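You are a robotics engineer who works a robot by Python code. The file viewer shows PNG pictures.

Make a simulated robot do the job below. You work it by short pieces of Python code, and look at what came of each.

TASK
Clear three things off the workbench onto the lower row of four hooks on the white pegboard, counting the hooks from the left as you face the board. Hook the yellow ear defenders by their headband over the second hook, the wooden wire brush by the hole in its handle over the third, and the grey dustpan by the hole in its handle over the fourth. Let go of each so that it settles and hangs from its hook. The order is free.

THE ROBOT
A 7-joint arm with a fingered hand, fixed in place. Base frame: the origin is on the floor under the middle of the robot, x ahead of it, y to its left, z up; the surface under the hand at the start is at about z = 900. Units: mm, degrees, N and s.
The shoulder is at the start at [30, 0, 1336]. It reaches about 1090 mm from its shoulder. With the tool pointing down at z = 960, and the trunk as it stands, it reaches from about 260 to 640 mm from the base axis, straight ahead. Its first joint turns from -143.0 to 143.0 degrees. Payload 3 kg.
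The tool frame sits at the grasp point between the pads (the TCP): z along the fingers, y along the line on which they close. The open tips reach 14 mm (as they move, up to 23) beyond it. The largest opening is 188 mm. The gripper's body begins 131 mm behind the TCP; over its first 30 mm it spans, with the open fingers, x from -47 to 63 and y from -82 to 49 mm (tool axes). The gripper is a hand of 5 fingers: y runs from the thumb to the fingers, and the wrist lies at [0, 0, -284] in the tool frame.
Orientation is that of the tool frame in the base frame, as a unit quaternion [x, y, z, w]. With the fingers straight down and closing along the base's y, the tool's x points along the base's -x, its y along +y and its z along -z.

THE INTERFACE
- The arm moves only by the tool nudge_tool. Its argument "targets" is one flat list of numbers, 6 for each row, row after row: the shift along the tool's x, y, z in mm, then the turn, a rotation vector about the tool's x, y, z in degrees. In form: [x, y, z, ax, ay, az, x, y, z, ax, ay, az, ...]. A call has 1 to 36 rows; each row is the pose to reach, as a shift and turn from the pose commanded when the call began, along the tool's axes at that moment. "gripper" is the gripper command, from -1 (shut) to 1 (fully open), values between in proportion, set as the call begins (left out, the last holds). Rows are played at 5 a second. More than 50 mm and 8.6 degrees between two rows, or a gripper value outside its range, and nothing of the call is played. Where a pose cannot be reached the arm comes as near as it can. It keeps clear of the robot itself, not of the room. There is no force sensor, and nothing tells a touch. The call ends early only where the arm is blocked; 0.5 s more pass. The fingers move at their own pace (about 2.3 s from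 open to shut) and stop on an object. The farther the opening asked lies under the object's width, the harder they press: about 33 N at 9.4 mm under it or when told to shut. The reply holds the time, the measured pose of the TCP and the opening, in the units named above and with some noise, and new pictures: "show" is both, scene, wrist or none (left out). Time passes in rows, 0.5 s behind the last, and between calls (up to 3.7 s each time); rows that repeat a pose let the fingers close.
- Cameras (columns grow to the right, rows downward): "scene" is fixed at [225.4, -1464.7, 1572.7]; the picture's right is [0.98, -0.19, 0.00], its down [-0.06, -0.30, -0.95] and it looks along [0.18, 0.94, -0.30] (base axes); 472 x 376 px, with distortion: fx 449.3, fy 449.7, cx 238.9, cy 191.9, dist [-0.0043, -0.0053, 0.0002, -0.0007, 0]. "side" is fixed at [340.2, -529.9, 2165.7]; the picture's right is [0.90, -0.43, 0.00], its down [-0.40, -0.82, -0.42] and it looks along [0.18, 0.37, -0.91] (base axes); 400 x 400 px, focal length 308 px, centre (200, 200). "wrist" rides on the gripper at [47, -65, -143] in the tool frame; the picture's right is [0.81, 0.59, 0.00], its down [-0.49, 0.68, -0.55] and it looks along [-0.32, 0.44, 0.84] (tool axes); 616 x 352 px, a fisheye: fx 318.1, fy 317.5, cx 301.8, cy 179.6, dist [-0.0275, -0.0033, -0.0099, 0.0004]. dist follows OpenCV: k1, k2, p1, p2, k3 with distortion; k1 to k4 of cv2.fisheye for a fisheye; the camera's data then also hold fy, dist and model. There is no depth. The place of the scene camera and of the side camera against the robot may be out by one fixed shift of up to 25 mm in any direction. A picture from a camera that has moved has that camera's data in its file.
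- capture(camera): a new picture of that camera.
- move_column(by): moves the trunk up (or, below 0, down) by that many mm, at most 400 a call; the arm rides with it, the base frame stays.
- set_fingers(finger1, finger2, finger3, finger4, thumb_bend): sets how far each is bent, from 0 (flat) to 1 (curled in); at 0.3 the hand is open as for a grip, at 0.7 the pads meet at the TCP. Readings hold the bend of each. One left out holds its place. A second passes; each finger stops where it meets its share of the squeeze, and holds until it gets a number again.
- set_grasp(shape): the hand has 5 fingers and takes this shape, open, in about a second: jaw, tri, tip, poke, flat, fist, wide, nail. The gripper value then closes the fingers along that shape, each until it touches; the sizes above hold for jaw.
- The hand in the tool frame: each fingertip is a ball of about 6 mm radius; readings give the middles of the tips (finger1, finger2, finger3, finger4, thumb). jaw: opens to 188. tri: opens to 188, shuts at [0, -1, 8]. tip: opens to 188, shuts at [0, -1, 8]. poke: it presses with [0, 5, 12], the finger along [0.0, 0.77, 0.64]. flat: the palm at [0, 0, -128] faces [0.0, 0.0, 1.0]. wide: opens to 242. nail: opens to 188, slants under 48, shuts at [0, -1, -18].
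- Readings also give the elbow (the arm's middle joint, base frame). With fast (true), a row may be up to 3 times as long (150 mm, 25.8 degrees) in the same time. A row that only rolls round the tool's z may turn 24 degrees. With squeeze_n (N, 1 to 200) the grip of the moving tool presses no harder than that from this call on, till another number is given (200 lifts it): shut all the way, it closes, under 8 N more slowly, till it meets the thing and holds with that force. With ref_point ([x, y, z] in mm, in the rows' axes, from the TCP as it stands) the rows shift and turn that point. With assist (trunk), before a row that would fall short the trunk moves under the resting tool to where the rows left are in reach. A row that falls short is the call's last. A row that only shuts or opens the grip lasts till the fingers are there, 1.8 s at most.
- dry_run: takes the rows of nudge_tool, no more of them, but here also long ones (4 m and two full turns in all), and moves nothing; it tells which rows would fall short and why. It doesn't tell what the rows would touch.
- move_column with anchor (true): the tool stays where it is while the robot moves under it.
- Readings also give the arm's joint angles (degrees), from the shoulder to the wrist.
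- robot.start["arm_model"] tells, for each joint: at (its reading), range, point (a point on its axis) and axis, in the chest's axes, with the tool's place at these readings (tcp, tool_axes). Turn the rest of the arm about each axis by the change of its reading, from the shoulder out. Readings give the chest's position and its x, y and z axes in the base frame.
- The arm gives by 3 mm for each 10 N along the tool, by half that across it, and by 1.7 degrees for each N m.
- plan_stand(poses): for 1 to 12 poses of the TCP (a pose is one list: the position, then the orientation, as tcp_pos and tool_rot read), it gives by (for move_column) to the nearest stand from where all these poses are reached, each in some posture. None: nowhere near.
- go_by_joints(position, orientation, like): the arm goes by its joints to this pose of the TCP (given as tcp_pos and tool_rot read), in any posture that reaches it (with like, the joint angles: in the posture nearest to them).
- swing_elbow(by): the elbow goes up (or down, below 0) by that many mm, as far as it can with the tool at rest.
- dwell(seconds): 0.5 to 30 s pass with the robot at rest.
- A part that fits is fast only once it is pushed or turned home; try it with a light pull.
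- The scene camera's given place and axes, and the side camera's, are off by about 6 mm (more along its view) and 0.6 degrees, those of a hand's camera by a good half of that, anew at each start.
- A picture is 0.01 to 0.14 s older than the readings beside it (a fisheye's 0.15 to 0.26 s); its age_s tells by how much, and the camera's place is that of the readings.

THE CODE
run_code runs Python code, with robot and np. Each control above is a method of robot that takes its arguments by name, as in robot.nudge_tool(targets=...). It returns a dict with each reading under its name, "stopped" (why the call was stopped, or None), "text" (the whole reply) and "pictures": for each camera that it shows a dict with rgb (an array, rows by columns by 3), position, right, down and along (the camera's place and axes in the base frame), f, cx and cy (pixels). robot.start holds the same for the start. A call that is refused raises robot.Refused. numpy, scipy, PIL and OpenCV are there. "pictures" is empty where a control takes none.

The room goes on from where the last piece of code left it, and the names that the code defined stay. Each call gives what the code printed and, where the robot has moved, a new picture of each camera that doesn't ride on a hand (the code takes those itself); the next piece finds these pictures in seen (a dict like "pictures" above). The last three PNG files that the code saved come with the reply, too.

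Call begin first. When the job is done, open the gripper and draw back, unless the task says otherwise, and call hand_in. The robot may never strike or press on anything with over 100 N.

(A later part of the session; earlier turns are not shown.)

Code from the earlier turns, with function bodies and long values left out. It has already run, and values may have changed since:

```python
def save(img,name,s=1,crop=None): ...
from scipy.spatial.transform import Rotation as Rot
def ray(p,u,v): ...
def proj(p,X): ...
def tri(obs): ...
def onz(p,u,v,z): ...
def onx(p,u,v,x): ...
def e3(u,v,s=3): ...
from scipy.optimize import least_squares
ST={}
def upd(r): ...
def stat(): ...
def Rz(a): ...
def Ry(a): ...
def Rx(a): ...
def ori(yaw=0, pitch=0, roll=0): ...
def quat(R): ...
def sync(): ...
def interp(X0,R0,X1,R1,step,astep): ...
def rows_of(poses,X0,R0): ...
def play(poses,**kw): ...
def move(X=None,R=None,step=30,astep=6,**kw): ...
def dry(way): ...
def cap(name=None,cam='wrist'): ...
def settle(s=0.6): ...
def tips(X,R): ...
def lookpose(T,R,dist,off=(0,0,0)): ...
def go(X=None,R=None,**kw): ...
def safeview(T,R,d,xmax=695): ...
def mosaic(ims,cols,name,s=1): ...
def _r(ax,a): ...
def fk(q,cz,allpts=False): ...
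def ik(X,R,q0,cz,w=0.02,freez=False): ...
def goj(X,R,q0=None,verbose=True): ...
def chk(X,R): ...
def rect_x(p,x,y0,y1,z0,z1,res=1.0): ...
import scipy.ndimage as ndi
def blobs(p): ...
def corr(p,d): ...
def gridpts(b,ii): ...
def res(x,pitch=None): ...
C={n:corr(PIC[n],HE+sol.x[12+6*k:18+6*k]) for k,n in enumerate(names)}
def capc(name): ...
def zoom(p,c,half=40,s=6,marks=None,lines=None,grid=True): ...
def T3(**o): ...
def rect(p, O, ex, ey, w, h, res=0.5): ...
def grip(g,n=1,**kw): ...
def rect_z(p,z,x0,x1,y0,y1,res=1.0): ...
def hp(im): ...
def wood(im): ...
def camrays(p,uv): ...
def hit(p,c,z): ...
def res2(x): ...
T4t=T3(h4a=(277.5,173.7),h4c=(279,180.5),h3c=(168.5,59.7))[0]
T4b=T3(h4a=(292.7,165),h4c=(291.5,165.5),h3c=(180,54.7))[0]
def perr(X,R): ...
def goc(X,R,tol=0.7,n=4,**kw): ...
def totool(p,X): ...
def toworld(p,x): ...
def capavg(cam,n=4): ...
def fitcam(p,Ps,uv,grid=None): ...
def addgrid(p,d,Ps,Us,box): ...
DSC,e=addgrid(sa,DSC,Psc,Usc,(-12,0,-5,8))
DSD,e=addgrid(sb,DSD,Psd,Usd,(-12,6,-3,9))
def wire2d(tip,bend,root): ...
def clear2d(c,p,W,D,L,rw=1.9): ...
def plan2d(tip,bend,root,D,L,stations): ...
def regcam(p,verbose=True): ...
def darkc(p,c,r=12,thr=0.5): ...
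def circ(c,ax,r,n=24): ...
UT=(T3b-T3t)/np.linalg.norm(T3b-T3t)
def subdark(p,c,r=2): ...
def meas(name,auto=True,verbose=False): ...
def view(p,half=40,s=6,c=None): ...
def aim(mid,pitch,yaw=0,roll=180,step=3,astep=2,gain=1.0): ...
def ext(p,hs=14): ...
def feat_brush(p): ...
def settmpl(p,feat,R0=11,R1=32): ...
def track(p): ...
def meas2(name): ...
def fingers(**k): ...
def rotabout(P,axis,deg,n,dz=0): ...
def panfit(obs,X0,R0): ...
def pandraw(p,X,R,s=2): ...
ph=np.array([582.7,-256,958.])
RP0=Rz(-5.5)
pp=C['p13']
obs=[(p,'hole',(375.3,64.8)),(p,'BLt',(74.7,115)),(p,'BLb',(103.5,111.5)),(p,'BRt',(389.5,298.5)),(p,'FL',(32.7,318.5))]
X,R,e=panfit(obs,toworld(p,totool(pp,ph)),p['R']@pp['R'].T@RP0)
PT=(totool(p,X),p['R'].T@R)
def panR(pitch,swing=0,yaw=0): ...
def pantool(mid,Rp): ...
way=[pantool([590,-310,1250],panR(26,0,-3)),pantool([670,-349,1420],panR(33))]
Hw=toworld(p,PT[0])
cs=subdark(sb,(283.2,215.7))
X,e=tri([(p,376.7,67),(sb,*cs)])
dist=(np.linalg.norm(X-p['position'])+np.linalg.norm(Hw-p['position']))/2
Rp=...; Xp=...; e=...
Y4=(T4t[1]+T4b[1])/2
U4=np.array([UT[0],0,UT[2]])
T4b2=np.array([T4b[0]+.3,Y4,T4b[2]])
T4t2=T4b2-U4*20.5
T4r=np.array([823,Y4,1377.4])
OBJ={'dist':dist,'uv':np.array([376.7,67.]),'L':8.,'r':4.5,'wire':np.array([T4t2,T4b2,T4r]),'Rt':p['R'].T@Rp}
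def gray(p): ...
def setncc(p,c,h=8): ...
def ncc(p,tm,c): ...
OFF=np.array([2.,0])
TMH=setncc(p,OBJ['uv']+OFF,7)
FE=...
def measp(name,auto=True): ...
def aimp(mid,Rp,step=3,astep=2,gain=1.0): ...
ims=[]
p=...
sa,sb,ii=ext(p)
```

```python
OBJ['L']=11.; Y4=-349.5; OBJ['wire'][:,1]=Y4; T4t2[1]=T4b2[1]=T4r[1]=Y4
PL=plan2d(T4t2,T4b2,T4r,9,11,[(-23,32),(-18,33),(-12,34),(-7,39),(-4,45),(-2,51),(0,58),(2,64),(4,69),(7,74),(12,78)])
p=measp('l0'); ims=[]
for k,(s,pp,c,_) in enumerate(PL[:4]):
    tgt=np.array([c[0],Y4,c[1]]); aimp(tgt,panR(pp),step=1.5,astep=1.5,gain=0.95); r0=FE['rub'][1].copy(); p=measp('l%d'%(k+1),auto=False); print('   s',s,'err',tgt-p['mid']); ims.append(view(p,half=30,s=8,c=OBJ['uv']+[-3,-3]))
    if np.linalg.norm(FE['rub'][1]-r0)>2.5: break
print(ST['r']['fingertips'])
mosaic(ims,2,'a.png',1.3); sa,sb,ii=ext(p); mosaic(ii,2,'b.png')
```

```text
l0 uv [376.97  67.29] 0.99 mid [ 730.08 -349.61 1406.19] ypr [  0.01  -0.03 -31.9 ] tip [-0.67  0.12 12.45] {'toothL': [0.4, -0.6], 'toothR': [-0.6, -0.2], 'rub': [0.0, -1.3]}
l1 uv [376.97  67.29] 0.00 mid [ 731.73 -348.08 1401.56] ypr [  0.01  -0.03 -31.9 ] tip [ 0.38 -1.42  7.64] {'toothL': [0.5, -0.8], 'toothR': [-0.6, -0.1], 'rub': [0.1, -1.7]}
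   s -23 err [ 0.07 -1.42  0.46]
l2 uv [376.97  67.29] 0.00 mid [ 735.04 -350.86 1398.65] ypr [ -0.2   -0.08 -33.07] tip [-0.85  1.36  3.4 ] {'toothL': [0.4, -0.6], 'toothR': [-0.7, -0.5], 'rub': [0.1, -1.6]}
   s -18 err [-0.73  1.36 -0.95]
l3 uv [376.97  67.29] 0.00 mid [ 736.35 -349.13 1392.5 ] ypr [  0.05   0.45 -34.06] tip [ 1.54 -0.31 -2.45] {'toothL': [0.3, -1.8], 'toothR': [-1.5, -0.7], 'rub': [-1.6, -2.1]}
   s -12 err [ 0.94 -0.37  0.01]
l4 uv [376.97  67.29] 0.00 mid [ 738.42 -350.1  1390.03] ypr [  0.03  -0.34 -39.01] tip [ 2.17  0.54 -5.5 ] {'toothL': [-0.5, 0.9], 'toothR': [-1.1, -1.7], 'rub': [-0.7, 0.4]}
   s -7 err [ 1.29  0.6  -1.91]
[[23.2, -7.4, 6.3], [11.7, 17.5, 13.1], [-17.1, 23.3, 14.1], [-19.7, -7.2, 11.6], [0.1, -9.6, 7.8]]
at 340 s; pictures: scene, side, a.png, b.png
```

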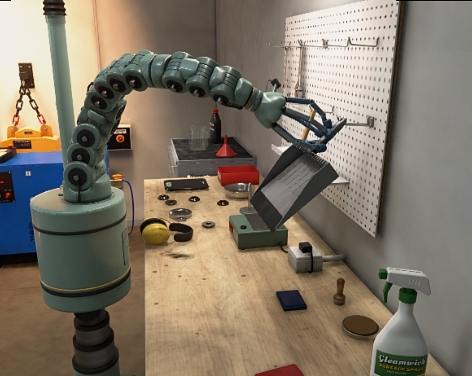

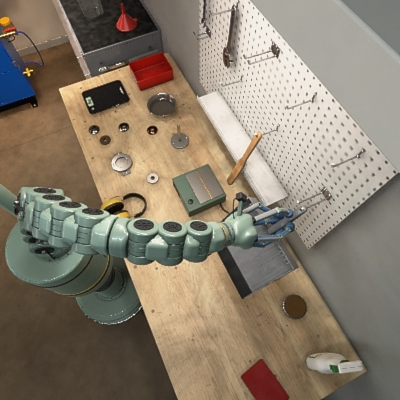

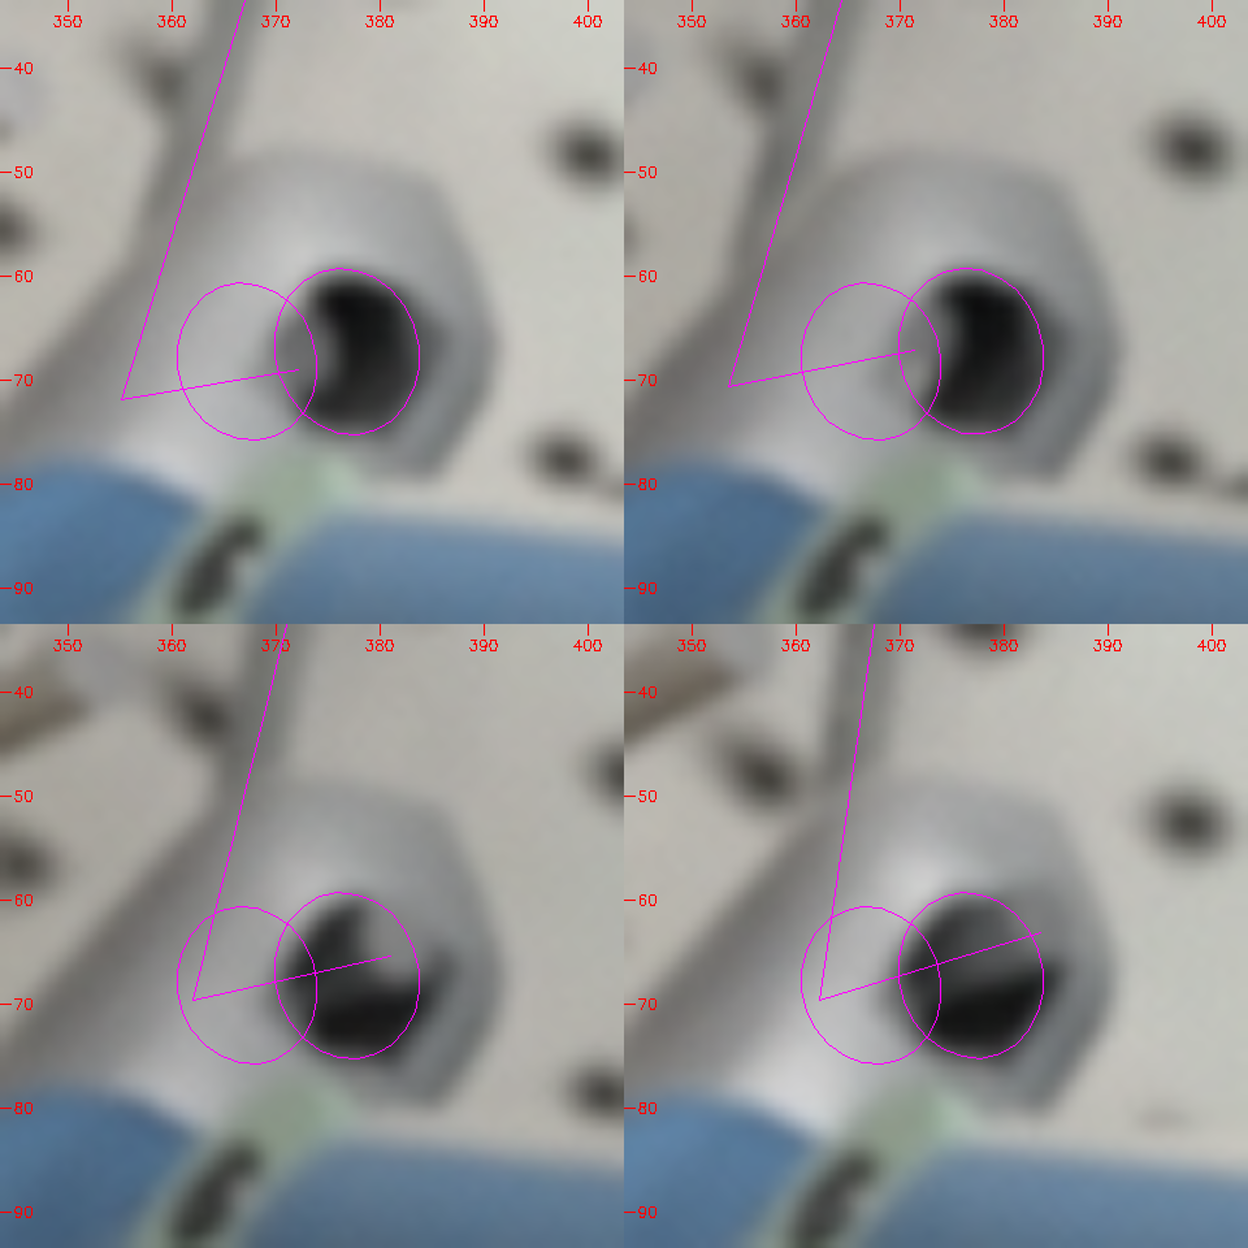

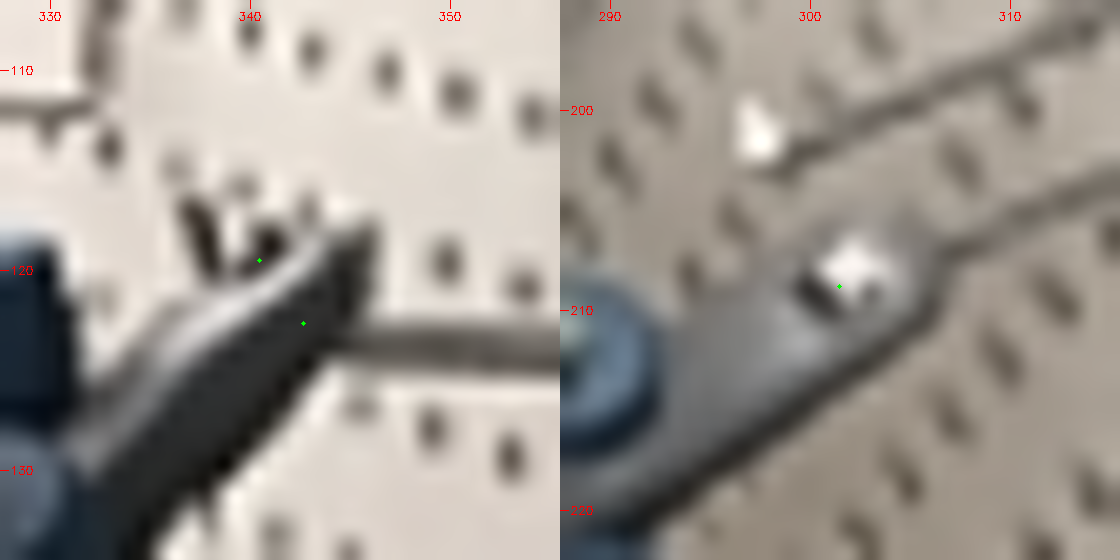

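```python
ims=[]
for k,(s,pp,c,_) in enumerate(PL[4:8]):
    e_=np.array([np.cos(np.radians(pp)),0,np.sin(np.radians(pp))])
    tgt=np.array([c[0],Y4,c[1]])+0.5*e_; aimp(tgt,panR(pp,-0.8*k),step=1.0,astep=1.5,gain=0.9); r0=FE['rub'][1].copy(); p=measp('m%d'%k,auto=False); print('   s',s,'err',tgt-p['mid'],ST['q']); ims.append(view(p,half=30,s=8,c=OBJ['uv']+[3,-3]))
    if np.linalg.norm(FE['rub'][1]-r0)>4: break
print(ST['r']['fingertips'])
mosaic(ims,2,'a.png',1.3); sa,sb,ii=ext(p); mosaic(ii,2,'b.png'); save(p['rgb'],'c.png',2)
```

```text
m0 uv [376.97  67.29] 0.00 mid [ 741.47 -349.98 1385.9 ] ypr [  0.07   0.06 -45.03] tip [  4.08   0.5  -10.29] {'toothL': [0.3, -0.7], 'toothR': [-1.8, -1.3], 'rub': [0.6, -2.2]}
   s -4 err [0.22 0.48 0.14] [ 8.1  9.2 26.9 14.4 15.3 11.2 33.9]
m1 uv [376.97  67.29] 0.00 mid [ 742.44 -347.84 1385.07] ypr [  0.01  -0.85 -50.77] tip [  5.64  -1.87 -11.06] {'toothL': [0.4, -2.2], 'toothR': [-3.0, -0.6], 'rub': [-1.0, -3.5]}
   s -2 err [ 0.51 -1.66 -0.31] [ 6.1  8.6 30.3 15.4 23.5  9.3 19.7]
m2 uv [376.97  67.29] 0.00 mid [ 743.83 -349.89 1384.07] ypr [ -0.18  -1.76 -57.95] tip [  7.81  -0.13 -11.95] {'toothL': [-0.5, 0.4], 'toothR': [-2.1, -2.1], 'rub': [-2.0, 0.1]}
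   s 0 err [ 0.41  0.39 -0.25] [ 9.4  9.2 29.7 16.6 48.3  9.1 -3.9]
m3 uv [376.97  67.29] 0.00 mid [ 746.42 -350.05 1382.66] ypr [  0.21  -2.15 -64.2 ] tip [  9.81  -0.05 -13.95] {'toothL': [-0.4, 1.1], 'toothR': [-1.9, -2.7], 'rub': [-1.1, 0.0]}
   s 2 err [-0.74  0.55  0.44] [ 12.8  10.3  27.8  17.3  69.2  10.7 -20.6]
[[21.7, -6.8, 5.6], [11.7, 17.5, 13.1], [-17.1, 23.3, 14.1], [-19.7, -7.2, 11.6], [-0.5, -9.0, 6.9]]
at 348 s; pictures: scene, side, a.png, b.png, c.png
```

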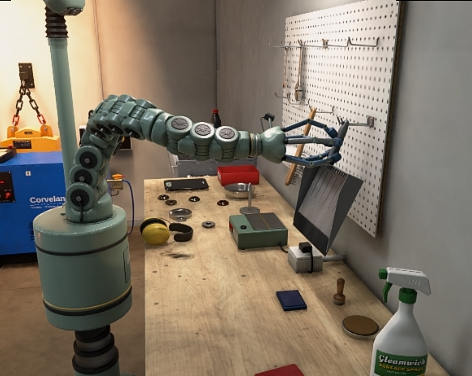

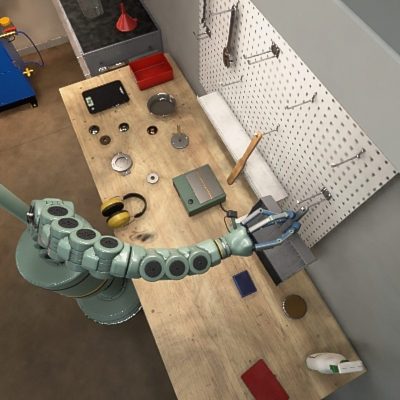

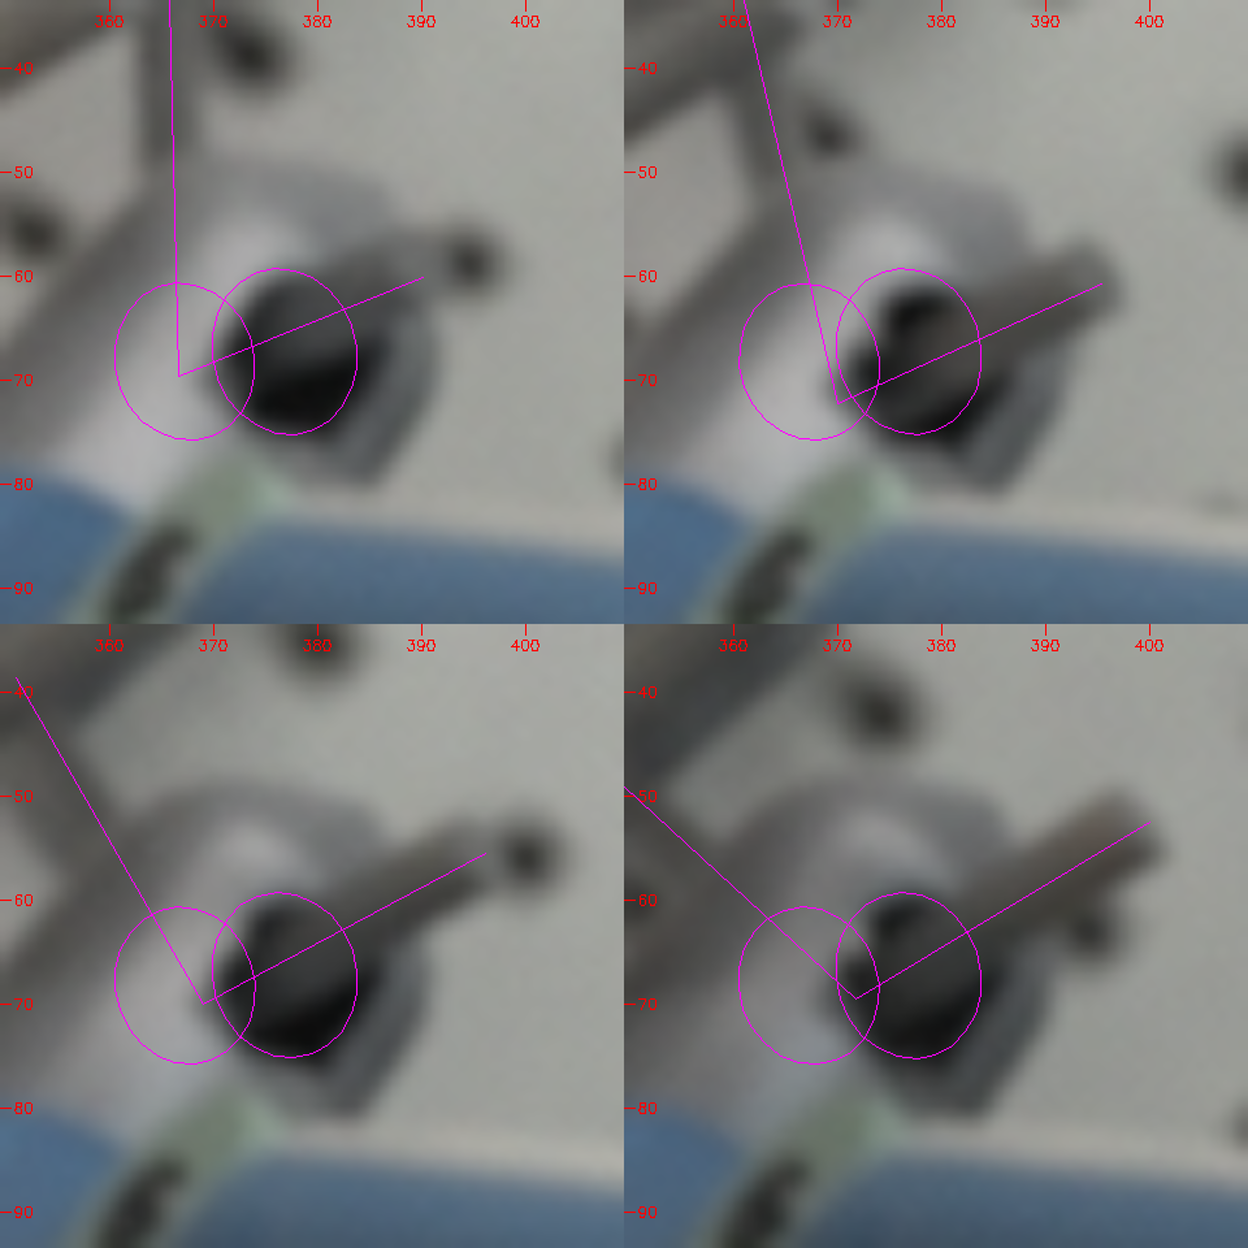

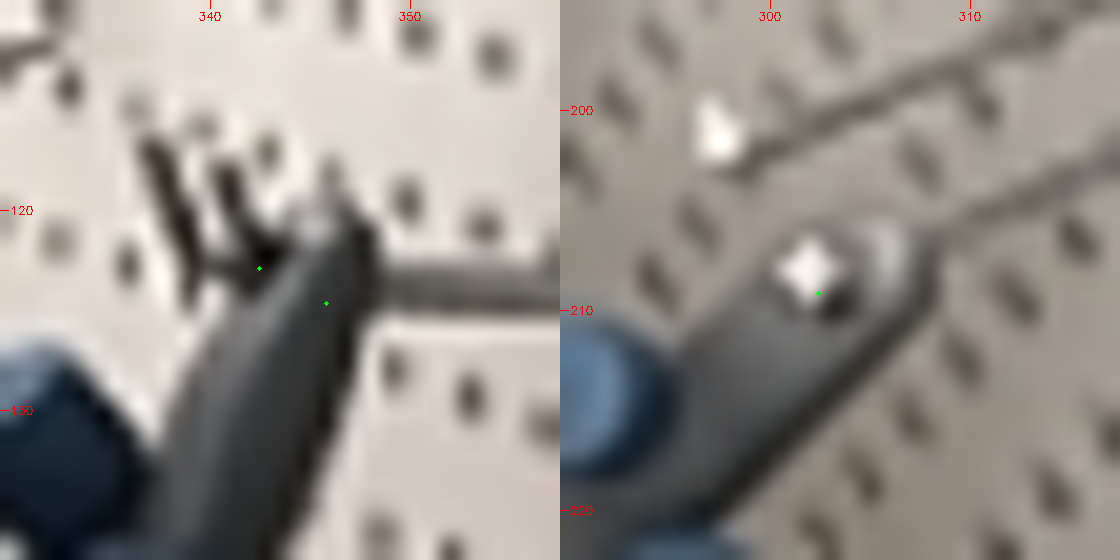

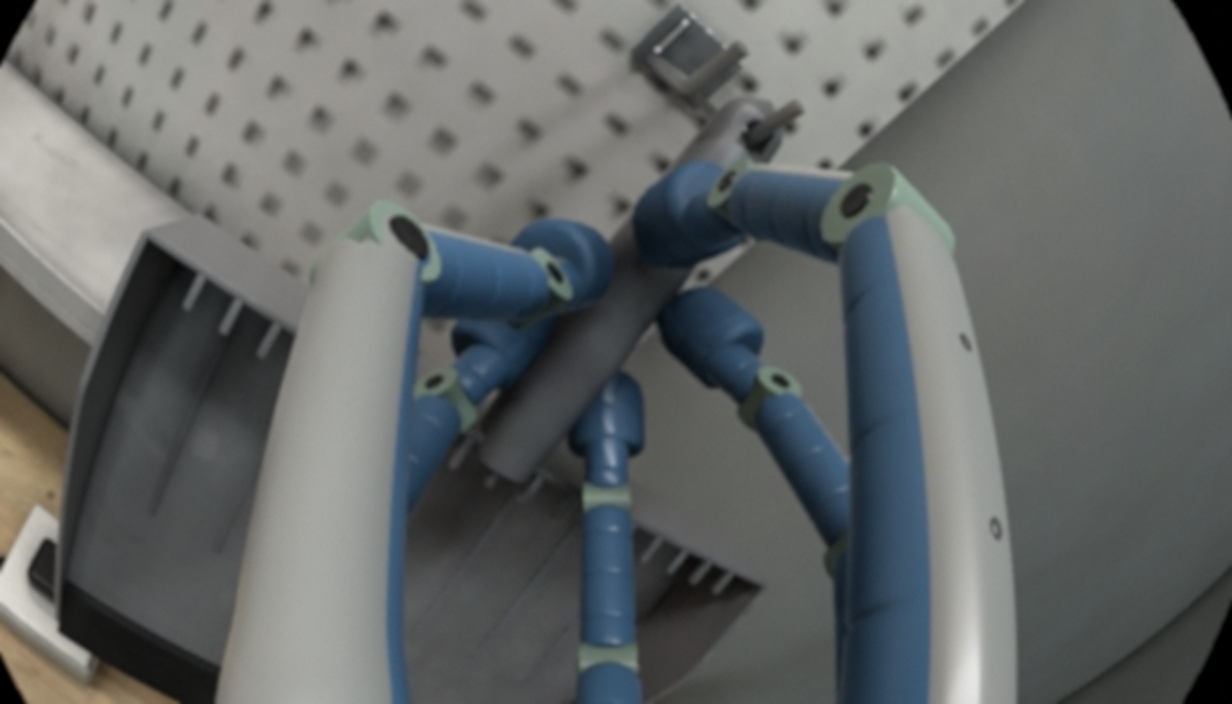

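```python
Xp,Rp,e=panfit([(p,'hole',(376.8,67.5)),(p,'BLt',(72.5,116)),(p,'BLb',(96,106.5)),(p,'BRt',(382.5,293.5)),(p,'FL',(29,315))],p['top'],p['Rp']); print(Xp,p['top'],e,Rot.from_matrix(Rp).as_euler('ZXY',degrees=True))
us=np.arange(-324,-112,3.); PP=np.array([[u,122,z] for u in us for z in np.linspace(-58.5,-58.5+min(46,46*(u+324)/160),10)]+[[u,v,-58.5] for u in us for v in range(80,122,3)])
def shelfgap(mid,Rp):
    W=np.array(mid)+(PP+[0,0,5.5])@Rp.T; lo=np.array([731,-241,1179]);hi=np.array([828,300,1198])
    d=np.maximum(np.maximum(lo-W,W-hi),0); g=np.linalg.norm(d,axis=1).min()
    return round(g,1) if g>0 else round(-(W[(d==0).all(1),1]+241).max(),1), round(W[:,0].max())
print(shelfgap(p['mid'],Rp),shelfgap(p['mid'],p['Rp']))
for pit,x in ((65,746.5),(69,748),(74,751),(78,756),(79,765)):
    print(pit,[shelfgap([x,Y4,1381.5],panR(pit,sw)) for sw in (0,-2,-4,-6,-8)])
```

```text
[ 741.46 -350.04 1384.88] [ 741.47 -349.98 1385.05] [ 0.03  0.21 -1.05 -1.12  0.62  1.05  0.14 -0.56  0.24 -0.06] [  1.82  -1.3  -64.69]
(np.float64(14.1), 743) (np.float64(11.9), 744)
65 [(np.float64(10.6), 746), (np.float64(8.8), 746), (np.float64(7.1), 746), (np.float64(7.3), 746), (np.float64(11.6), 746)]
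69 [(np.float64(-13.5), 757), (np.float64(-7.1), 757), (np.float64(-0.9), 757), (np.float64(5.1), 757), (np.float64(11.0), 757)]
74 [(np.float64(-13.5), 771), (np.float64(-7.2), 771), (np.float64(-0.9), 771), (np.float64(5.1), 771), (np.float64(11.0), 771)]
78 [(np.float64(-13.5), 784), (np.float64(-7.2), 784), (np.float64(-0.9), 784), (np.float64(5.1), 784), (np.float64(11.0), 784)]
79 [(np.float64(-13.5), 795), (np.float64(-7.2), 795), (np.float64(-1.0), 795), (np.float64(5.1), 795), (np.float64(11.0), 795)]
at 348 s; pictures: none, as the robot has not moved
```

```python
OBJ['Rt']=p['R'].T@Rp; p=measp('n0',auto=False); ims=[]
zs=lambda x: 1382-(x-743.1)*0.0575
steps=[([746.6,Y4,1382.9],65,-7),([748.5,Y4,1382.2],70,-7),([751.5,Y4,1381.7],75,-7),([756,Y4,zs(756)],79,-7),([763,Y4,zs(763)],80,-7)]
for k,(tgt,pp,sw) in enumerate(steps):
    tgt=np.array(tgt); ok=aimp(tgt,panR(pp,sw),step=1.5,astep=1.5,gain=0.9); r0=FE['rub'][1].copy(); p=measp('n%d'%(k+1),auto=False); print('   err',tgt-p['mid'],ST['q'],shelfgap(p['mid'],p['Rp'])); ims.append(view(p,half=30,s=8,c=OBJ['uv']+[3,-3]))
    if np.linalg.norm(FE['rub'][1]-r0)>5 or not ok: break
print(ST['r']['fingertips'])
mosaic(ims,3,'a.png',1.1); sa,sb,ii=ext(p); mosaic(ii,2,'b.png'); save(p['rgb'],'c.png',2)
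```

```text
n0 uv [376.97  67.29] 0.00 mid [ 746.46 -349.89 1382.72] ypr [  1.82  -1.3  -64.69] tip [  9.92   0.42 -13.86] {'toothL': [-0.4, 1.1], 'toothR': [-2.0, -2.6], 'rub': [-1.0, 0.1]}
n1 uv [376.97  67.29] 0.00 mid [ 746.11 -349.09 1382.58] ypr [  0.04  -7.02 -64.95] tip [ 10.09  -2.52 -13.49] {'toothL': [-0.6, -0.3], 'toothR': [-3.0, -2.9], 'rub': [-1.9, -0.5]}
   err [ 0.49 -0.41  0.32] [  9.    9.7  30.5  17.   67.9   9.7 -28.9] (np.float64(9.6), 746)
n2 uv [376.97  67.29] 0.00 mid [ 748.04 -350.58 1381.59] ypr [ -0.01  -7.26 -69.38] tip [ 11.94  -1.25 -14.87] {'toothL': [1.7, -2.0], 'toothR': [-0.6, -0.8], 'rub': [3.5, -5.5]}
   err [0.46 1.08 0.61] [  9.2  10.9  30.8  17.1  78.8  11.6 -39. ] (np.float64(9.9), 758)
[[35.7, -12.3, 8.9], [12.1, 16.2, 11.9], [-17.1, 23.3, 14.1], [-19.3, -5.6, 12.4], [-0.4, -10.0, 12.4]]
at 352 s; pictures: scene, side, a.png, b.png, c.png
```

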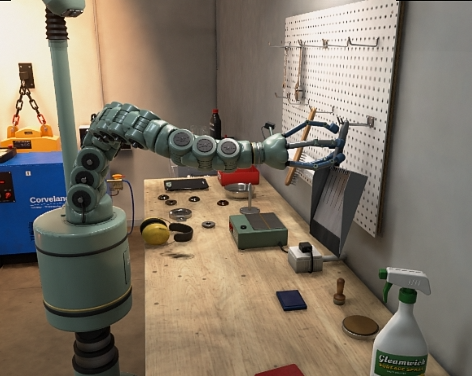

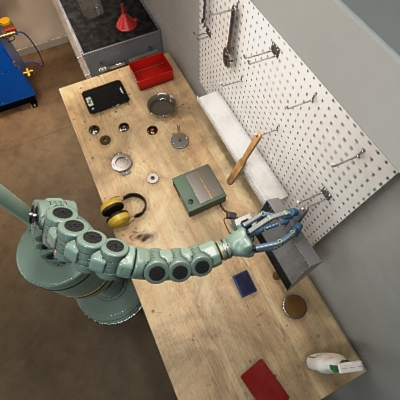

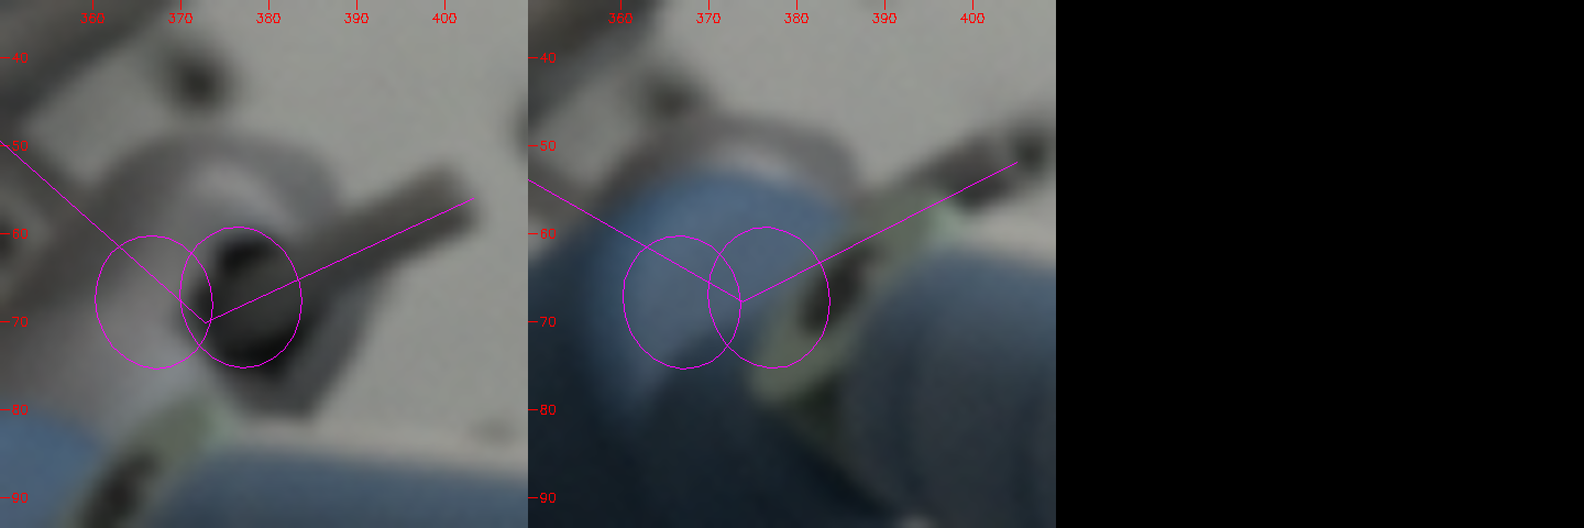

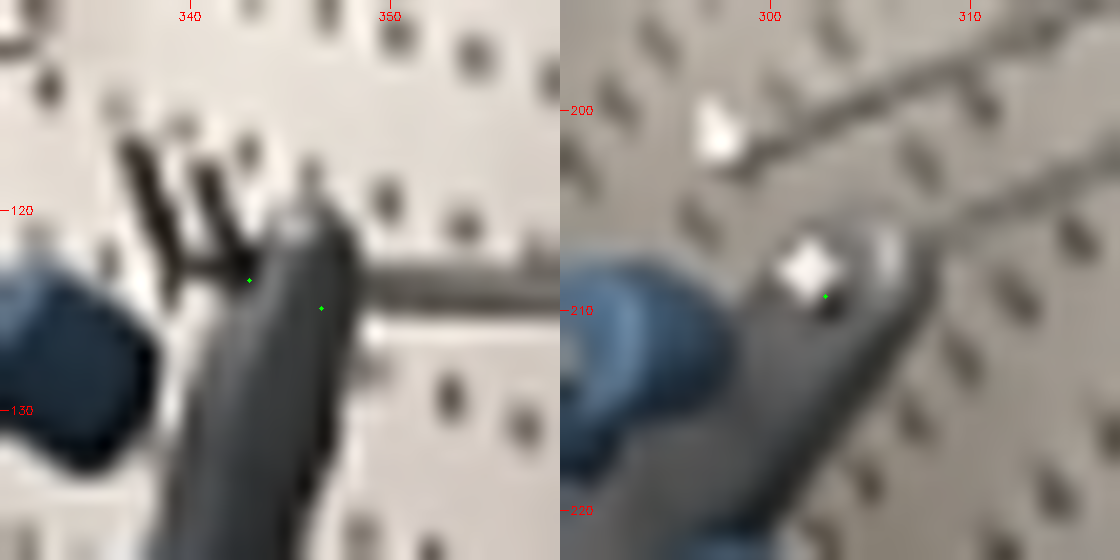

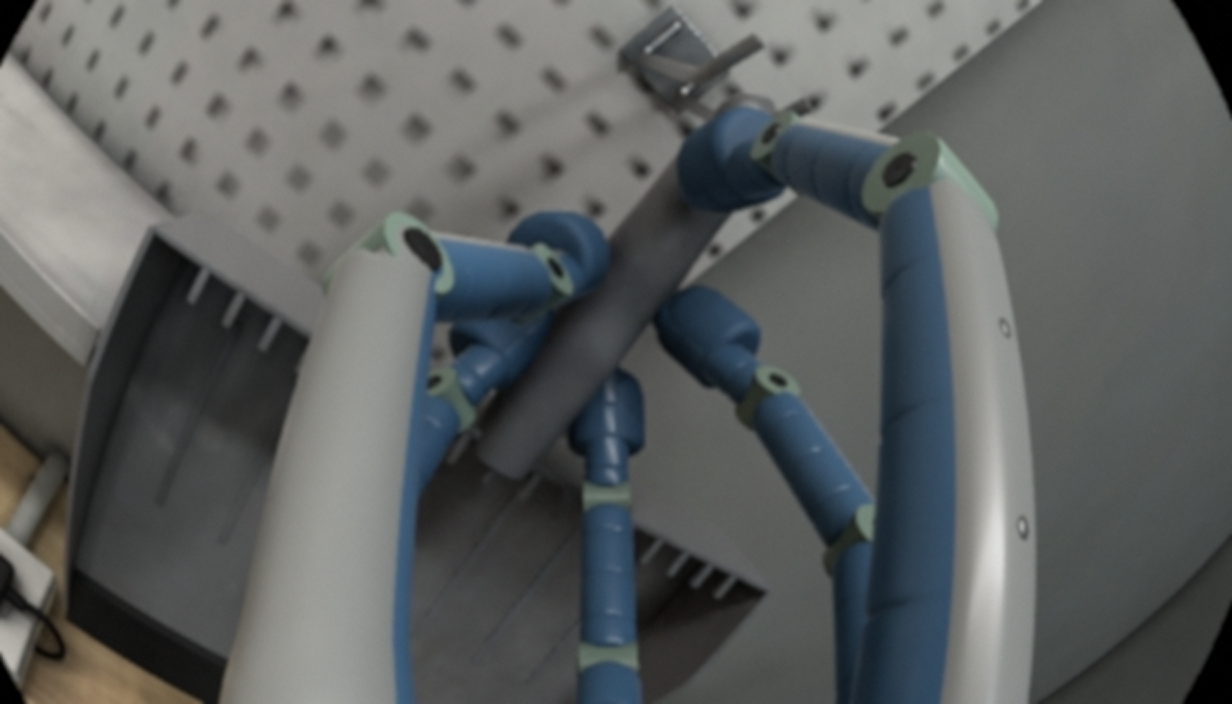

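```python
print(ST['r']['bend']); fingers(finger1=.6); settle(.5); print(ST['r']['fingertips'],ST['r']['bend'])
p=measp('n3',auto=False)
mosaic([view(p,half=30,s=8,c=OBJ['uv']+[3,-3])]+[zoom(p,c,20,12) for c in ((75,114),(383,295),(32,312))],2,'a.png'); sa,sb,ii=ext(p); mosaic(ii,2,'b.png'); save(p['rgb'],'c.png',2)
```

```text
[0.56, 0.63, 0.6, 0.63, 0.7]
[[28.5, -9.0, 8.3], [11.9, 17.0, 12.7], [-17.1, 23.3, 14.1], [-19.4, -5.8, 12.1], [0.2, -8.2, 8.4]] [0.6, 0.63, 0.59, 0.63, 0.7]
n3 uv [376.97  67.29] 0.00 mid [ 747.83 -349.65 1382.01] ypr [ -0.01  -7.2  -69.88] tip [ 11.69  -2.1  -14.39] {'toothL': [-1.2, 2.4], 'toothR': [-3.5, -4.4], 'rub': [-1.2, 0.2]}
at 354 s; pictures: scene, side, a.png, b.png, c.png
```

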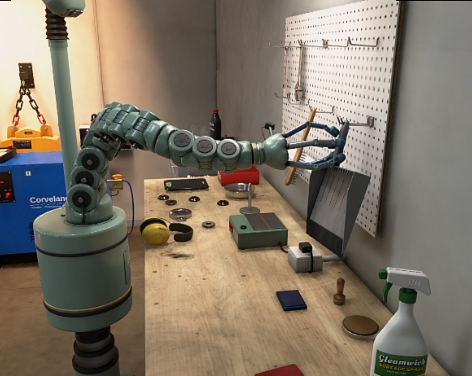

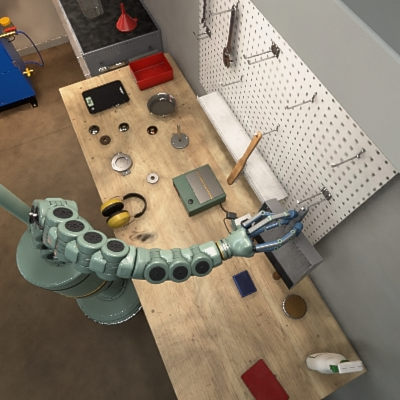

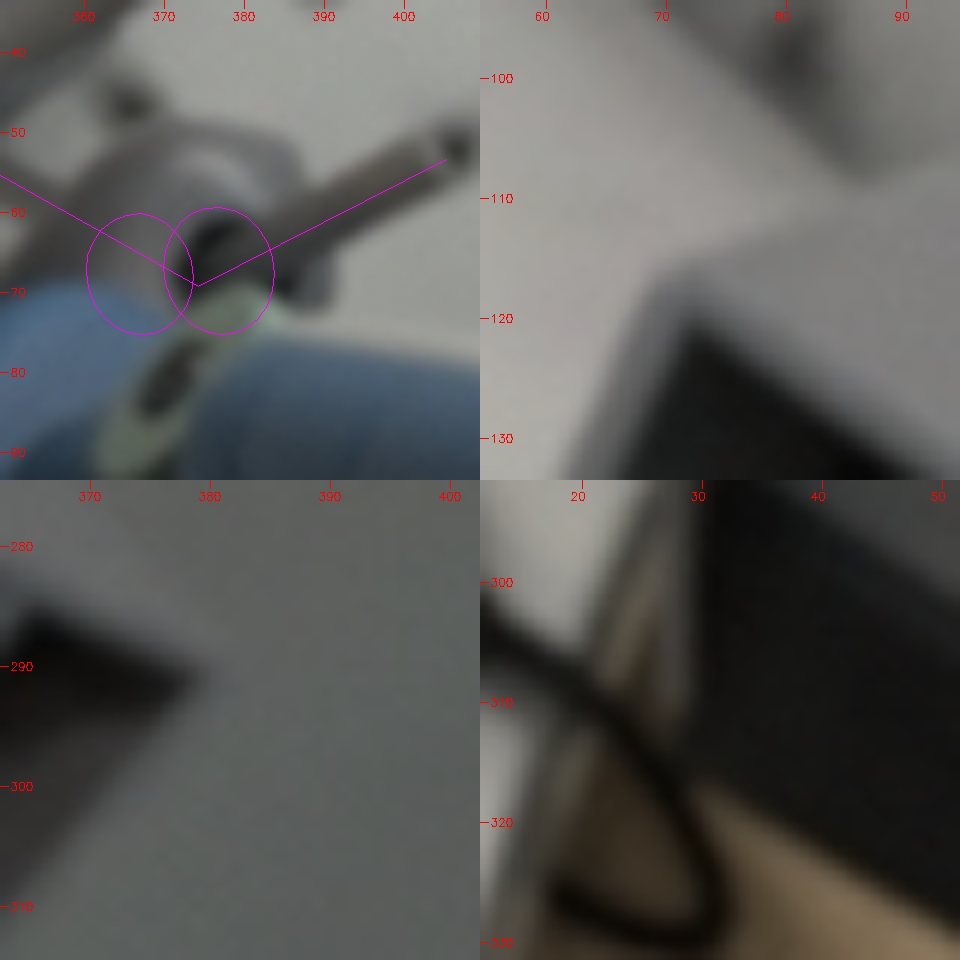

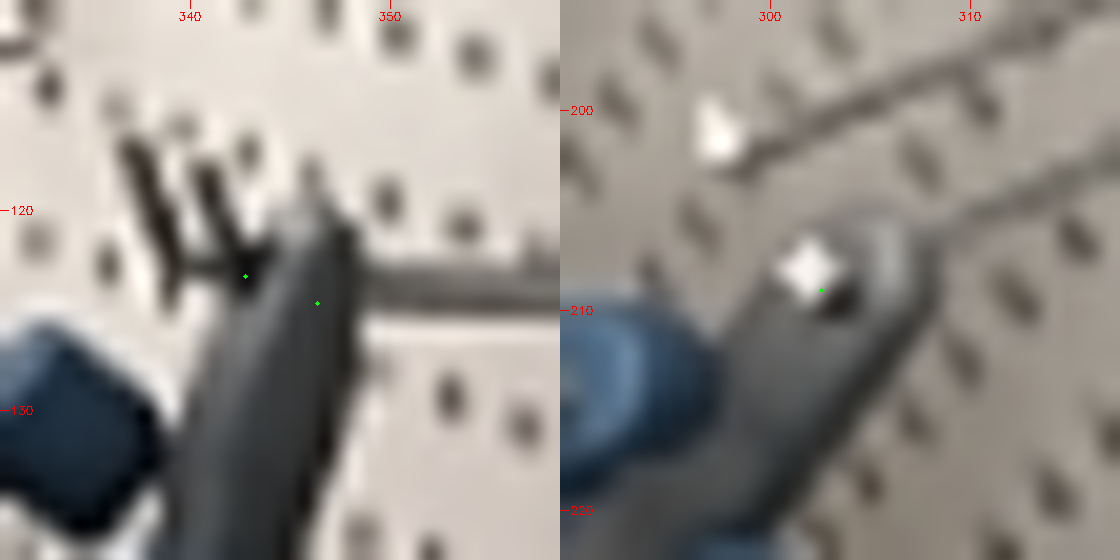

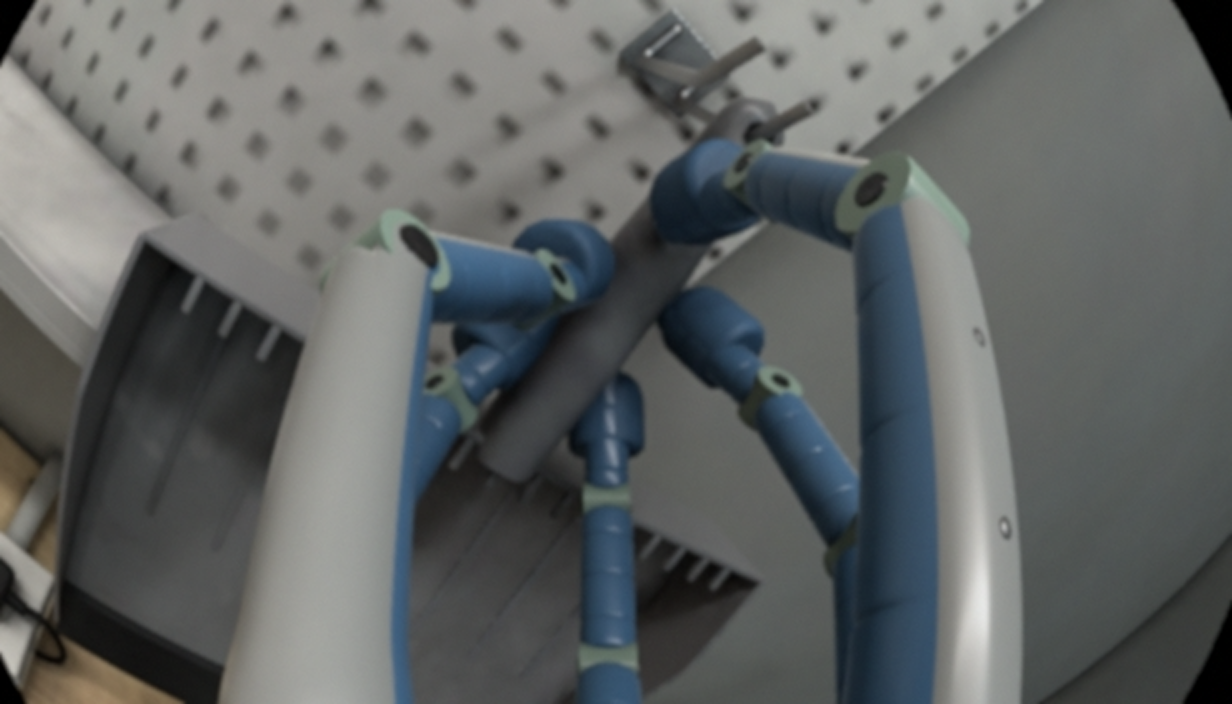

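```python
ims=[]
steps=[([750.5,Y4,1382.1],75,-7),([754.5,Y4,zs(754.5)+.4],79,-7),([760,Y4,zs(760)+.4],80,-7)]
for k,(tgt,pp,sw) in enumerate(steps):
    tgt=np.array(tgt); ok=aimp(tgt,panR(pp,sw),step=1.0,astep=1.2,gain=0.9); r0=FE['rub'][1].copy(); p=measp('o%d'%(k+1),auto=False); print('   err',tgt-p['mid'],ST['q'],shelfgap(p['mid'],p['Rp']),ST['r']['fingertips'][0]); ims.append(view(p,half=30,s=8,c=OBJ['uv']+[3,-3]))
    if np.linalg.norm(FE['rub'][1]-r0)>5 or not ok: break
print(ST['r']['fingertips'])
mosaic(ims,3,'a.png',1.1); sa,sb,ii=ext(p); mosaic(ii,2,'b.png'); save(p['rgb'],'c.png',2)
```

```text
o1 uv [376.97  67.29] 0.00 mid [ 750.74 -349.07 1381.92] ypr [ -0.33  -6.94 -74.98] tip [ 12.67  -2.7  -16.08] {'toothL': [-0.6, 0.6], 'toothR': [-0.7, -0.0], 'rub': [-0.5, 1.4]}
   err [-0.24 -0.43  0.18] [  9.2  12.7  31.   17.3  89.6  14.5 -48.2] (np.float64(7.4), 773) [26.5, -9.2, 6.4]
o2 uv [376.97  67.29] 0.00 mid [ 754.14 -349.04 1381.44] ypr [  0.07  -7.1  -79.06] tip [ 14.    -2.72 -18.56] {'toothL': [-1.7, 2.0], 'toothR': [-4.2, -3.3], 'rub': [-4.0, 0.2]}
   err [ 0.36 -0.46  0.3 ] [ 10.5  14.5  29.2  16.9  96.5  17.1 -49.7] (np.float64(7.9), 784) [28.0, -8.9, 6.8]
o3 uv [376.97  67.29] 0.00 mid [ 759.51 -350.18 1381.54] ypr [  0.03  -6.97 -80.3 ] tip [ 13.65  -1.55 -23.54] {'toothL': [-2.3, 5.0], 'toothR': [-3.0, -3.9], 'rub': [-3.0, 4.3]}
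   err [ 0.49  0.68 -0.11] [  9.1  15.3  29.2  16.2  98.   17.7 -48.9] (np.float64(8.6), 793) [28.0, -8.9, 6.8]
[[28.0, -8.9, 6.8], [12.5, 16.9, 13.5], [-17.1, 23.7, 13.5], [-17.7, -5.8, 12.4], [-0.7, -9.6, 8.4]]
at 360 s; pictures: scene, side, a.png, b.png, c.png
```

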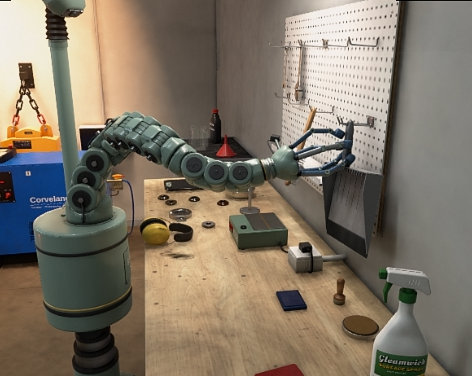

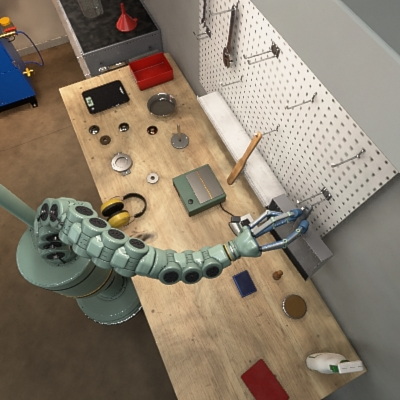

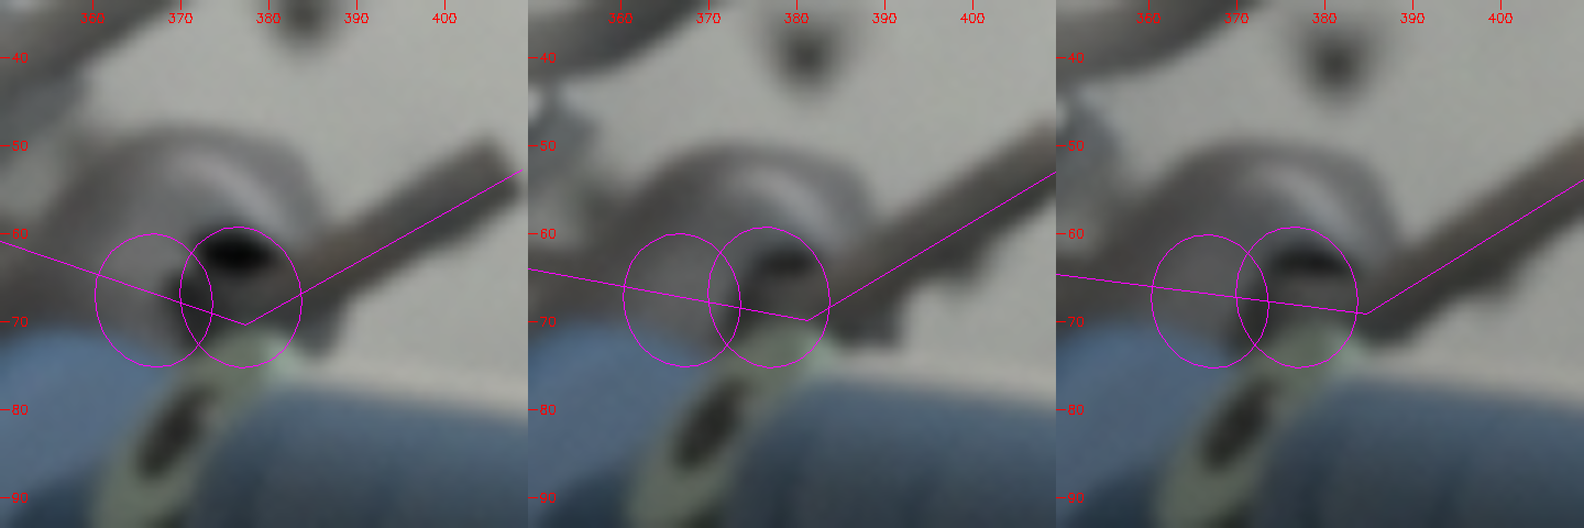

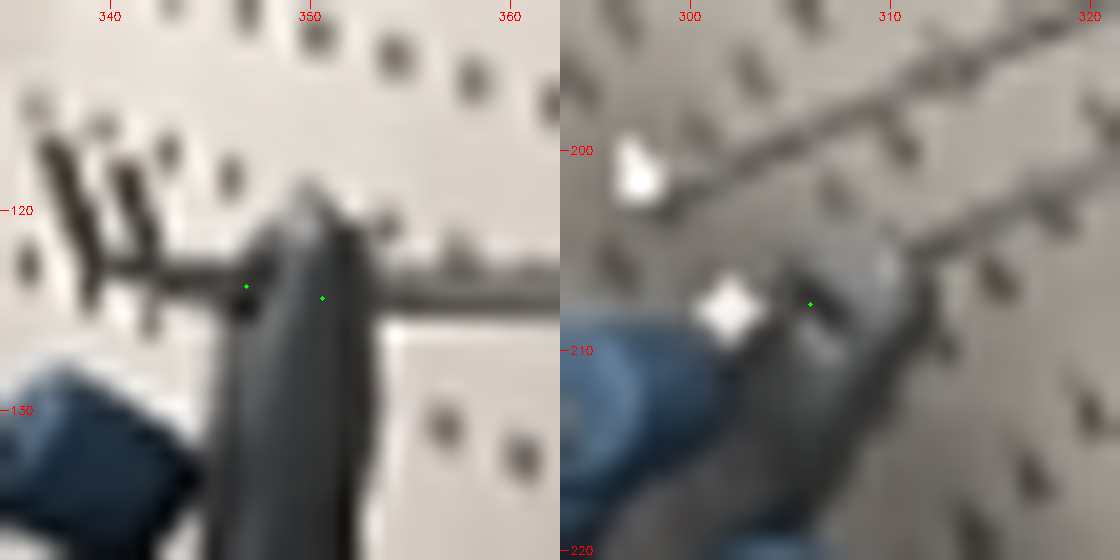

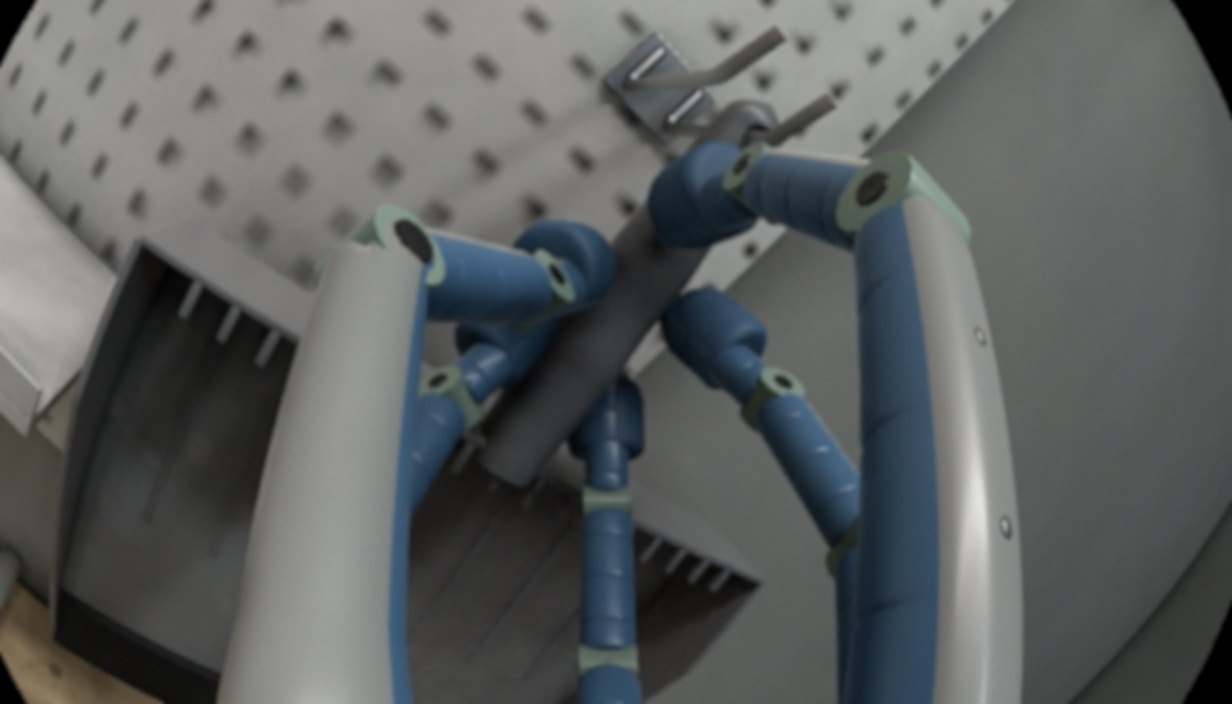

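```python
aimp([761,Y4,zs(761)-0.3],panR(80,-5),step=1,astep=.7); p=measp('o4',auto=False); print(shelfgap(p['mid'],p['Rp']))
fingers(finger1=.585,finger2=.58,thumb_bend=.58,finger3=.58,finger4=.58); settle(2); print(ST['r']['fingertips']); a=capc('o5')
go(ST['X']+[-30,0,2],None,step=4); go(ST['X']+[-80,0,5],None,step=12); stat(); grip(1,n=3); settle(1); b=capc('o6')
mosaic([a['rgb'],b['rgb']],1,'c.png',2)
sa=corr(capavg('scene',3),DSC); sb=corr(capavg('side',3),DSD)
mosaic([zoom(sa,(345,180),80,6),zoom(sb,(295,235),60,8)],2,'b.png')
```

```text
o4 uv [376.97  67.29] 0.00 mid [ 760.52 -350.05 1380.92] ypr [  0.06  -5.09 -80.08] tip [ 14.    -1.11 -24.7 ] {'toothL': [-2.5, 5.5], 'toothR': [-3.2, -4.4], 'rub': [-3.1, 4.6]}
(np.float64(2.8), 793)
[[32.9, -11.1, 8.2], [21.4, 29.4, 7.1], [-22.2, 29.1, 8.2], [-35.2, -10.7, 8.1], [0.0, -37.1, 6.7]]
t 369.7 X [ 631.3 -354.2 1323.8] z [0.97, -0.054, 0.235] x [-0.241, -0.141, 0.96] w 27.2 q [ 25.3  11.6  36.7  23.7  82.6  17.3 -63.9] cz 1174.4 stop None
at 372 s; pictures: scene, side, c.png, b.png
```

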